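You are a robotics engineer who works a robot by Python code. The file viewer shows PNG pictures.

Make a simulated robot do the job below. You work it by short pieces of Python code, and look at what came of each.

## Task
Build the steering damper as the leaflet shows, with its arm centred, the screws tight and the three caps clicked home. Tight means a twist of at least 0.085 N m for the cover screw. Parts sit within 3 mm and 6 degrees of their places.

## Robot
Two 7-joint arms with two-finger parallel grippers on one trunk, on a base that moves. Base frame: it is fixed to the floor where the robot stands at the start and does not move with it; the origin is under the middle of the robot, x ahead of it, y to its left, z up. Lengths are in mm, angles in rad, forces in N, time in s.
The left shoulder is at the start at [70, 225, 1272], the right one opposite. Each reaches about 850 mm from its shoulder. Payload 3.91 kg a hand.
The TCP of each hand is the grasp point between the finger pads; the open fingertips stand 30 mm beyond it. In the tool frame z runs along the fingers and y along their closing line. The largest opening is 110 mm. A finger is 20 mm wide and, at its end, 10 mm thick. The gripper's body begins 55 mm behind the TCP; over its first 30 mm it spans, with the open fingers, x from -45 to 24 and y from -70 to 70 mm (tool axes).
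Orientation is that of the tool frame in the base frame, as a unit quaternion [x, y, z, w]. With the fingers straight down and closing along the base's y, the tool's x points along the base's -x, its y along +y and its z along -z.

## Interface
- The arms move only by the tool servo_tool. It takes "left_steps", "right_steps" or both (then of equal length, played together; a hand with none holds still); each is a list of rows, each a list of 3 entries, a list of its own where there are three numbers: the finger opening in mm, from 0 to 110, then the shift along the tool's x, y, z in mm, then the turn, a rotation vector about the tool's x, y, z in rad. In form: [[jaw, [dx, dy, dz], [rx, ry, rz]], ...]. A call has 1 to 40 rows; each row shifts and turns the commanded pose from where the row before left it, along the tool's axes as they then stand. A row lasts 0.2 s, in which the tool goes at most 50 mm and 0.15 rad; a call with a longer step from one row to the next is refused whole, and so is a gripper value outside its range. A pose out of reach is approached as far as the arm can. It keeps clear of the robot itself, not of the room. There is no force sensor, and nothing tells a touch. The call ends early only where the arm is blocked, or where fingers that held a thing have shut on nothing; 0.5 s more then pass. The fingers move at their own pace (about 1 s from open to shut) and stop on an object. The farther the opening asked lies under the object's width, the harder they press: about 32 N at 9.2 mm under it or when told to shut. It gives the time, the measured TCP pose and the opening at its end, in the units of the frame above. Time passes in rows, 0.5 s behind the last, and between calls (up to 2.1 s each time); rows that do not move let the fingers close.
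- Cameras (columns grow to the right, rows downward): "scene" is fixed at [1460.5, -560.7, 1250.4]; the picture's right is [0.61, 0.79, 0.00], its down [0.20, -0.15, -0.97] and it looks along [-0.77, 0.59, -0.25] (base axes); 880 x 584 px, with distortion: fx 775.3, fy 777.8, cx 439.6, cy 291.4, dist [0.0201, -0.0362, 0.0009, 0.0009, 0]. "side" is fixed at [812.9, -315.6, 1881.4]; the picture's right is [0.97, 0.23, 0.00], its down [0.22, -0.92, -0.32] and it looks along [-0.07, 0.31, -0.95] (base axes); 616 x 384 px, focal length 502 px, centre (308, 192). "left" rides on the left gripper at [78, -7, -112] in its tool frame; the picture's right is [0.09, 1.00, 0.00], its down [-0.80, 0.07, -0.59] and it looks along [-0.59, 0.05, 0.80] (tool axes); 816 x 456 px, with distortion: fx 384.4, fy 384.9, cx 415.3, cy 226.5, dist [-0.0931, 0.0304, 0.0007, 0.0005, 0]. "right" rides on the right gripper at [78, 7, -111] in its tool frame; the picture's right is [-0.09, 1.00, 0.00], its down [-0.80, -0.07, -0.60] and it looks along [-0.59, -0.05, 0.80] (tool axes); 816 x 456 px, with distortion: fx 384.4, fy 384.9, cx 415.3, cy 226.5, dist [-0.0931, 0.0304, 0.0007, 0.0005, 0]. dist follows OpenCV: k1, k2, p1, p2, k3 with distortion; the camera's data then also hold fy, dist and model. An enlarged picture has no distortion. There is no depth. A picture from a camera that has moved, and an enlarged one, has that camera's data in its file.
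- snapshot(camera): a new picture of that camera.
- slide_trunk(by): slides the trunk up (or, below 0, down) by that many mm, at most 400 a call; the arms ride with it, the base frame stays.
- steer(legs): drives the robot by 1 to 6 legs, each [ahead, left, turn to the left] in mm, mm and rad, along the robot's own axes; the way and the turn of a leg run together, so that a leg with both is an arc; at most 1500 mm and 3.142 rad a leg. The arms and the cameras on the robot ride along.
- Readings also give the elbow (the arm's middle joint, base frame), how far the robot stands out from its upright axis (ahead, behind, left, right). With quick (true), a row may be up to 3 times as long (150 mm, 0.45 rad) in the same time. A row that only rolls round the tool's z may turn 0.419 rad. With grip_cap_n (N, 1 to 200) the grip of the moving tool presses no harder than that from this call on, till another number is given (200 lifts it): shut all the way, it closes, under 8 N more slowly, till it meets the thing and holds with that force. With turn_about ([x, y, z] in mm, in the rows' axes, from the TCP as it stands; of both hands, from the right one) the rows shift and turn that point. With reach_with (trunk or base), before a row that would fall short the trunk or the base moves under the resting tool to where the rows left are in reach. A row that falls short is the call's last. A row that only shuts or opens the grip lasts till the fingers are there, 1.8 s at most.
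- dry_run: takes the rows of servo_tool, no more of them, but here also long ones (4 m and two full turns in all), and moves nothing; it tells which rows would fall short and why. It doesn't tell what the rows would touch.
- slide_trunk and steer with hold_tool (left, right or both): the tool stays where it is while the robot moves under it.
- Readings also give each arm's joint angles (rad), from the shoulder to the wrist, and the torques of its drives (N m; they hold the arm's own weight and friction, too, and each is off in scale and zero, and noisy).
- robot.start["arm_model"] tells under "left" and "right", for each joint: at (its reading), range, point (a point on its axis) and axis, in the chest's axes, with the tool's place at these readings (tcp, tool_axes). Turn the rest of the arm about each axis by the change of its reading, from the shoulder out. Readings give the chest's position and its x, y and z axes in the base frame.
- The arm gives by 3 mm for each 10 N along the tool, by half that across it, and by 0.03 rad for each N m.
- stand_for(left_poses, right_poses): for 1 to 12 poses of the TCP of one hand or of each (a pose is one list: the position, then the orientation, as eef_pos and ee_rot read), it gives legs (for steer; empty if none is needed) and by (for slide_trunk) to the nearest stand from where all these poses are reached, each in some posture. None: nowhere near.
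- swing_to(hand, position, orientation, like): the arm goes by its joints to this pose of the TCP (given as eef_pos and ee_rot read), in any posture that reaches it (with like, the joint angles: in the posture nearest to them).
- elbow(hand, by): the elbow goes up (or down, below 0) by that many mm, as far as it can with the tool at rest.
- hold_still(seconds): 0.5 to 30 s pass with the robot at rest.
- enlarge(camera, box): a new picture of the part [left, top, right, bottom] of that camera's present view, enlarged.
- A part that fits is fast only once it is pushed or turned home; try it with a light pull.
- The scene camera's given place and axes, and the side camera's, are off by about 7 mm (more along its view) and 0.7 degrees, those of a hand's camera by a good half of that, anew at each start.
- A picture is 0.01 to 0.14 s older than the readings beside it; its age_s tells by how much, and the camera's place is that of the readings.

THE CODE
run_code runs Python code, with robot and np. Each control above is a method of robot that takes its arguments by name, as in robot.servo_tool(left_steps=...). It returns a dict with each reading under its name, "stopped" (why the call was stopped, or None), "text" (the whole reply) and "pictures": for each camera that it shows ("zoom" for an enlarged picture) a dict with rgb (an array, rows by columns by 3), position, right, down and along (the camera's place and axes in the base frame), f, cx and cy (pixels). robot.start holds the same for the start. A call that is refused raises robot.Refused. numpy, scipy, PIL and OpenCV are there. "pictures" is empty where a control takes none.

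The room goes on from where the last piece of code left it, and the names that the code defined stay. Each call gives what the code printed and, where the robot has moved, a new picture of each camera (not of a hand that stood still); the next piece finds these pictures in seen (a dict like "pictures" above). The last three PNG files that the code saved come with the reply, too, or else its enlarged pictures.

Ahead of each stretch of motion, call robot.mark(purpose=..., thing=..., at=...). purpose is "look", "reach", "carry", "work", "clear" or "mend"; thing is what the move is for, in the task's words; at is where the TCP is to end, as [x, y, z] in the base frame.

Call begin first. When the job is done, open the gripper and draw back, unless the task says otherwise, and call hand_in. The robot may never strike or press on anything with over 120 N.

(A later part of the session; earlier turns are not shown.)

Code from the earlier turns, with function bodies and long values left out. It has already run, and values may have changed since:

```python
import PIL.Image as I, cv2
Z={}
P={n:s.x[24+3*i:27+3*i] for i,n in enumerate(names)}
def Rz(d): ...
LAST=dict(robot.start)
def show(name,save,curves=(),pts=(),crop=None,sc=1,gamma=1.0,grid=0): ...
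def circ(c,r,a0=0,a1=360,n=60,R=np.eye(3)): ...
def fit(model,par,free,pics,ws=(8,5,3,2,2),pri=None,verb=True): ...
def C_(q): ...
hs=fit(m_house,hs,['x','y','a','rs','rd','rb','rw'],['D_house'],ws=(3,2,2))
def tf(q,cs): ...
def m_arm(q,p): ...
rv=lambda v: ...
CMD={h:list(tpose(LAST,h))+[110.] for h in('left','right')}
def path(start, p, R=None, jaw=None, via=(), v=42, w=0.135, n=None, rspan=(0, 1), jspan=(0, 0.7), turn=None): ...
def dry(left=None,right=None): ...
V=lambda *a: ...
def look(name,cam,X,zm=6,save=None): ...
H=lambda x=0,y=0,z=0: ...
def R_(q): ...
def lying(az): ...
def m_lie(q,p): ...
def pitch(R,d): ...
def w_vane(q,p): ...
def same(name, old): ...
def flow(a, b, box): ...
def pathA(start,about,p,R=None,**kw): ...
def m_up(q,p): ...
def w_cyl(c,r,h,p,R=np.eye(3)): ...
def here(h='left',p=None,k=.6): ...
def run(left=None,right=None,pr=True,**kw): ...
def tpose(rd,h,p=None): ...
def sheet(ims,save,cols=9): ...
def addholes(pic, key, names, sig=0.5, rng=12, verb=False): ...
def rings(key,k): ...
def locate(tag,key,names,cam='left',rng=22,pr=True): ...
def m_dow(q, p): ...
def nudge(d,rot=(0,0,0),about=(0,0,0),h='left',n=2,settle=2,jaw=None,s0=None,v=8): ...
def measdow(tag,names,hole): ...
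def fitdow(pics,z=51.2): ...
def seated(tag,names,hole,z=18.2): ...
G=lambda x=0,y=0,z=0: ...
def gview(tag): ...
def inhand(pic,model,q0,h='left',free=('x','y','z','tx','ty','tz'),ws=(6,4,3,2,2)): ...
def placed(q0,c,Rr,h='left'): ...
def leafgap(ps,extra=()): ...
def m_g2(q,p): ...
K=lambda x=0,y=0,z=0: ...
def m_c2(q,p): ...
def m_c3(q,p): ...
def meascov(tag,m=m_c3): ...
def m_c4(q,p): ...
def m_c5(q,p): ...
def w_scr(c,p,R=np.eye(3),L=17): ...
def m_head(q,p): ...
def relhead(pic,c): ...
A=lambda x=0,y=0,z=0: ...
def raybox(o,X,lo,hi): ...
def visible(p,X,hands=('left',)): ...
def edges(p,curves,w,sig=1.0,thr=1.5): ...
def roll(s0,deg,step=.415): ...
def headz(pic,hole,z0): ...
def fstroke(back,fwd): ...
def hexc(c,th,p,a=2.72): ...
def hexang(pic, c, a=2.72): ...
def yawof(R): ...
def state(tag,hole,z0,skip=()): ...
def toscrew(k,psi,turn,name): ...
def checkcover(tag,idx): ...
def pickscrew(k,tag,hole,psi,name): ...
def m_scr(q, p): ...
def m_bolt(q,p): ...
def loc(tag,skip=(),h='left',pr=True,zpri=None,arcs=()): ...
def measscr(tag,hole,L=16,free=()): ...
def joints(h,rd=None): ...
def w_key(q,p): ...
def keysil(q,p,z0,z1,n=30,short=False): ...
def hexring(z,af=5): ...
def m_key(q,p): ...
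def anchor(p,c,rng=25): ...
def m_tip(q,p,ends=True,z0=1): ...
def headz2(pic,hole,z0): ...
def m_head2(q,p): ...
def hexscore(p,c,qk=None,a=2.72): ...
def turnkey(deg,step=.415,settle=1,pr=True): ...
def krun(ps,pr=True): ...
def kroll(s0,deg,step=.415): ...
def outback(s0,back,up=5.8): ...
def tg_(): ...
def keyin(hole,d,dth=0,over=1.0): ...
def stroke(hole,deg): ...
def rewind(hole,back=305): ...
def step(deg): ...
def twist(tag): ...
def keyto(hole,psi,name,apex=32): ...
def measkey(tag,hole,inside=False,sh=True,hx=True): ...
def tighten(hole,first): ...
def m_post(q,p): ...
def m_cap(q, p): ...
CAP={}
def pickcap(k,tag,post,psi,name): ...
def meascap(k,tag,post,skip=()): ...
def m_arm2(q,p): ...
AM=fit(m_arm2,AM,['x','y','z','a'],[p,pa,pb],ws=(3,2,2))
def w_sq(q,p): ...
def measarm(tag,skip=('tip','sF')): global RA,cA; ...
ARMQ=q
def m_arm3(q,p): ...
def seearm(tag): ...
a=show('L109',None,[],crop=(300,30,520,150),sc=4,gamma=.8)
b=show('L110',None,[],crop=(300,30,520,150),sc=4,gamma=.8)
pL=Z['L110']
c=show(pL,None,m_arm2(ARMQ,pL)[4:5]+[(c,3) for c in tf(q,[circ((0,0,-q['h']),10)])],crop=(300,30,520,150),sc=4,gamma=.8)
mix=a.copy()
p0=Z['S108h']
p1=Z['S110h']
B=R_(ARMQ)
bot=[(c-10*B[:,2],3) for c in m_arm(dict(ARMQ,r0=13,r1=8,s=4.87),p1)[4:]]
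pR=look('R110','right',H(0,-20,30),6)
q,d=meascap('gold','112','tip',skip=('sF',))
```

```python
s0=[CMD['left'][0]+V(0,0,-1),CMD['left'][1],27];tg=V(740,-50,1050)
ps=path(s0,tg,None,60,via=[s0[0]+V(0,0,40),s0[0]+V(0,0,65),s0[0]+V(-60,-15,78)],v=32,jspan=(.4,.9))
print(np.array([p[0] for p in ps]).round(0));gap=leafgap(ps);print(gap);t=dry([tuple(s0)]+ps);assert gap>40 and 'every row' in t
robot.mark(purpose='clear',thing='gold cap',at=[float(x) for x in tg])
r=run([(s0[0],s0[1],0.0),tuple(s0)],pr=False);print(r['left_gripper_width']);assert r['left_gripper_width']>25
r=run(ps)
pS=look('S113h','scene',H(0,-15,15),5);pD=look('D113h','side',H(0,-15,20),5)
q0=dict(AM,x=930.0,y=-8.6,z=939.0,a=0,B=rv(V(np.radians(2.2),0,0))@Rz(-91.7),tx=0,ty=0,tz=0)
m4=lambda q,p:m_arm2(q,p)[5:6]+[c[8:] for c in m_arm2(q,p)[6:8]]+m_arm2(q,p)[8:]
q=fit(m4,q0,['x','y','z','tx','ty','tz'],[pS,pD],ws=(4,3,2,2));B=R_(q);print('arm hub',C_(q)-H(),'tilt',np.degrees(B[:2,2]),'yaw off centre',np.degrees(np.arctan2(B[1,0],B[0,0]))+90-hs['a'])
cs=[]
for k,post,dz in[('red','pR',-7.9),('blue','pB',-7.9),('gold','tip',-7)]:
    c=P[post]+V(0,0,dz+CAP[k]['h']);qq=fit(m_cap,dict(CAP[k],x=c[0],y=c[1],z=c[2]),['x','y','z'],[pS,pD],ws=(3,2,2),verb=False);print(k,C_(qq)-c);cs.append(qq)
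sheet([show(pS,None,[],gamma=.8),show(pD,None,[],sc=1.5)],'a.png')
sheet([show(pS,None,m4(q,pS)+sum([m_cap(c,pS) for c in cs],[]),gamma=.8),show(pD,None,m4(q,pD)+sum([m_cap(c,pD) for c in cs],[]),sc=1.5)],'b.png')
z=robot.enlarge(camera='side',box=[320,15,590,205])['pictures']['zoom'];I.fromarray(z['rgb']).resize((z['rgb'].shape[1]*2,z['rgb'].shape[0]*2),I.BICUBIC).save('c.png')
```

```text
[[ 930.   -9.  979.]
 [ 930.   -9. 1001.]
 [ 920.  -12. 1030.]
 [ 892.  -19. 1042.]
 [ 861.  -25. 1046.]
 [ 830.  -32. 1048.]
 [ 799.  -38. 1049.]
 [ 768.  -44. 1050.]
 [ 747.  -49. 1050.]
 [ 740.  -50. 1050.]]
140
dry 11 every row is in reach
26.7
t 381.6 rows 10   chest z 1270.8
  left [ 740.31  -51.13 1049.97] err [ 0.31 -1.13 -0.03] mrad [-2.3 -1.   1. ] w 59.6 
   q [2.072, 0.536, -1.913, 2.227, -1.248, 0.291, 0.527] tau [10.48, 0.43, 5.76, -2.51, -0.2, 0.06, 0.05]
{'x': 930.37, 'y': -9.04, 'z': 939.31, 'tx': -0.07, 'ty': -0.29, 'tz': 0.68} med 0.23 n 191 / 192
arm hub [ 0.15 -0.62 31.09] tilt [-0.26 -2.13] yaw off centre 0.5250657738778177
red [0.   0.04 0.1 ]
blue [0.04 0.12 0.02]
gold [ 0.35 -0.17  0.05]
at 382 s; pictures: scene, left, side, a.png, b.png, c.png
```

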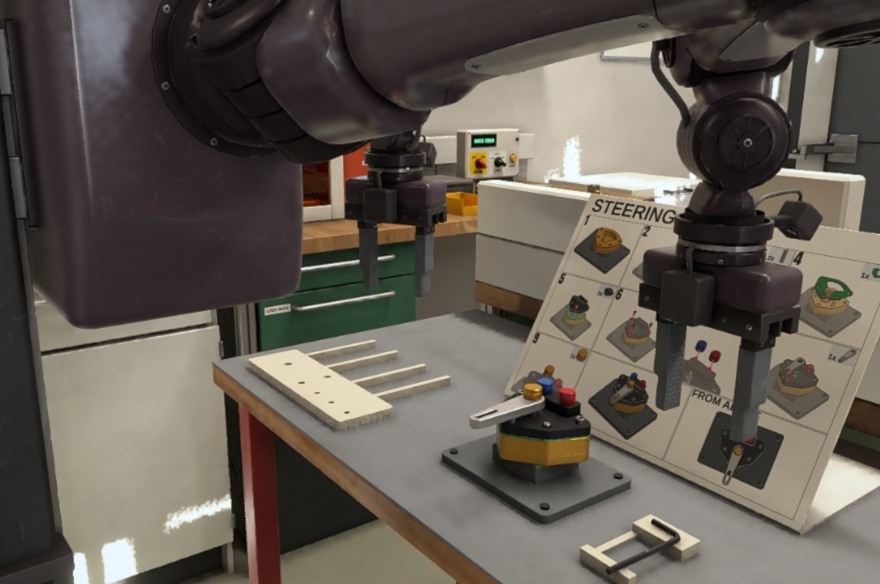

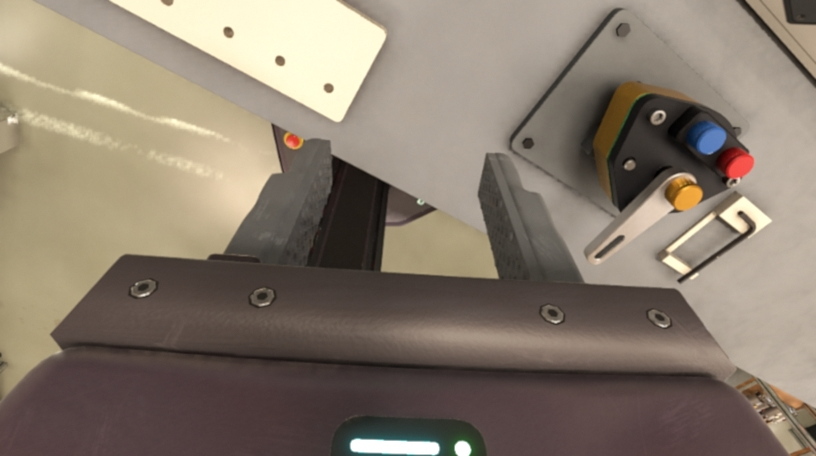

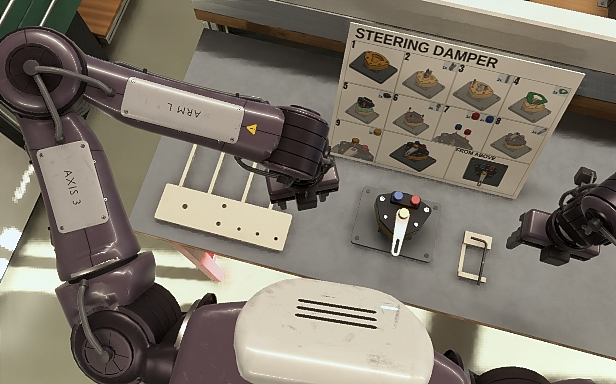

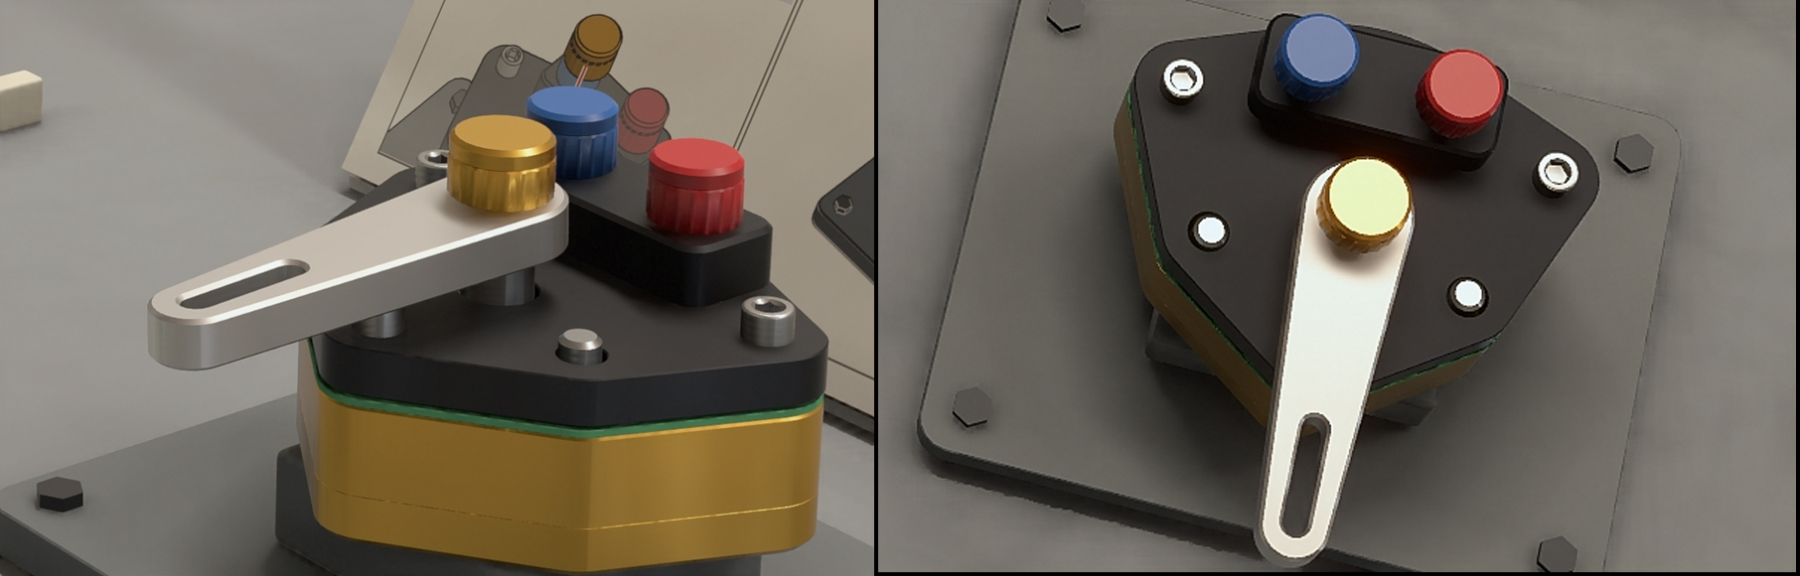

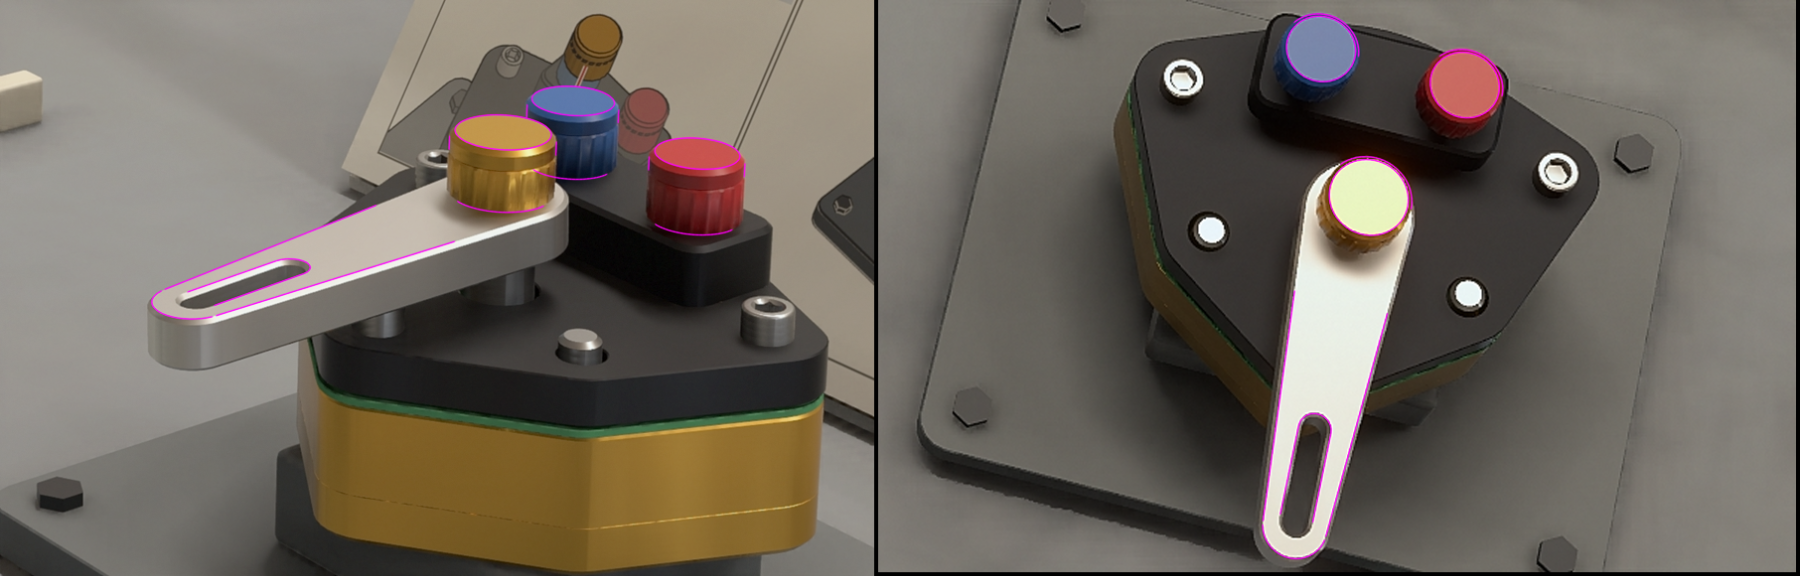

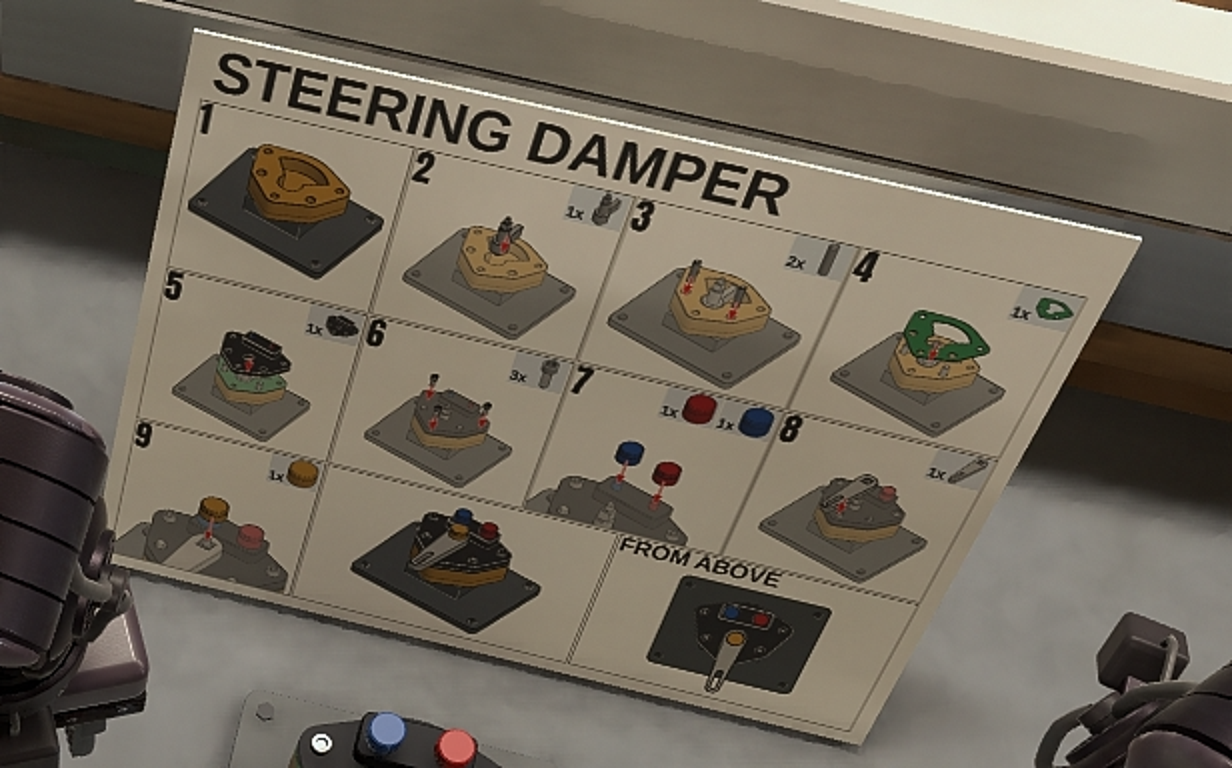

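Request:
hand_in()

```text
Handed in.
```

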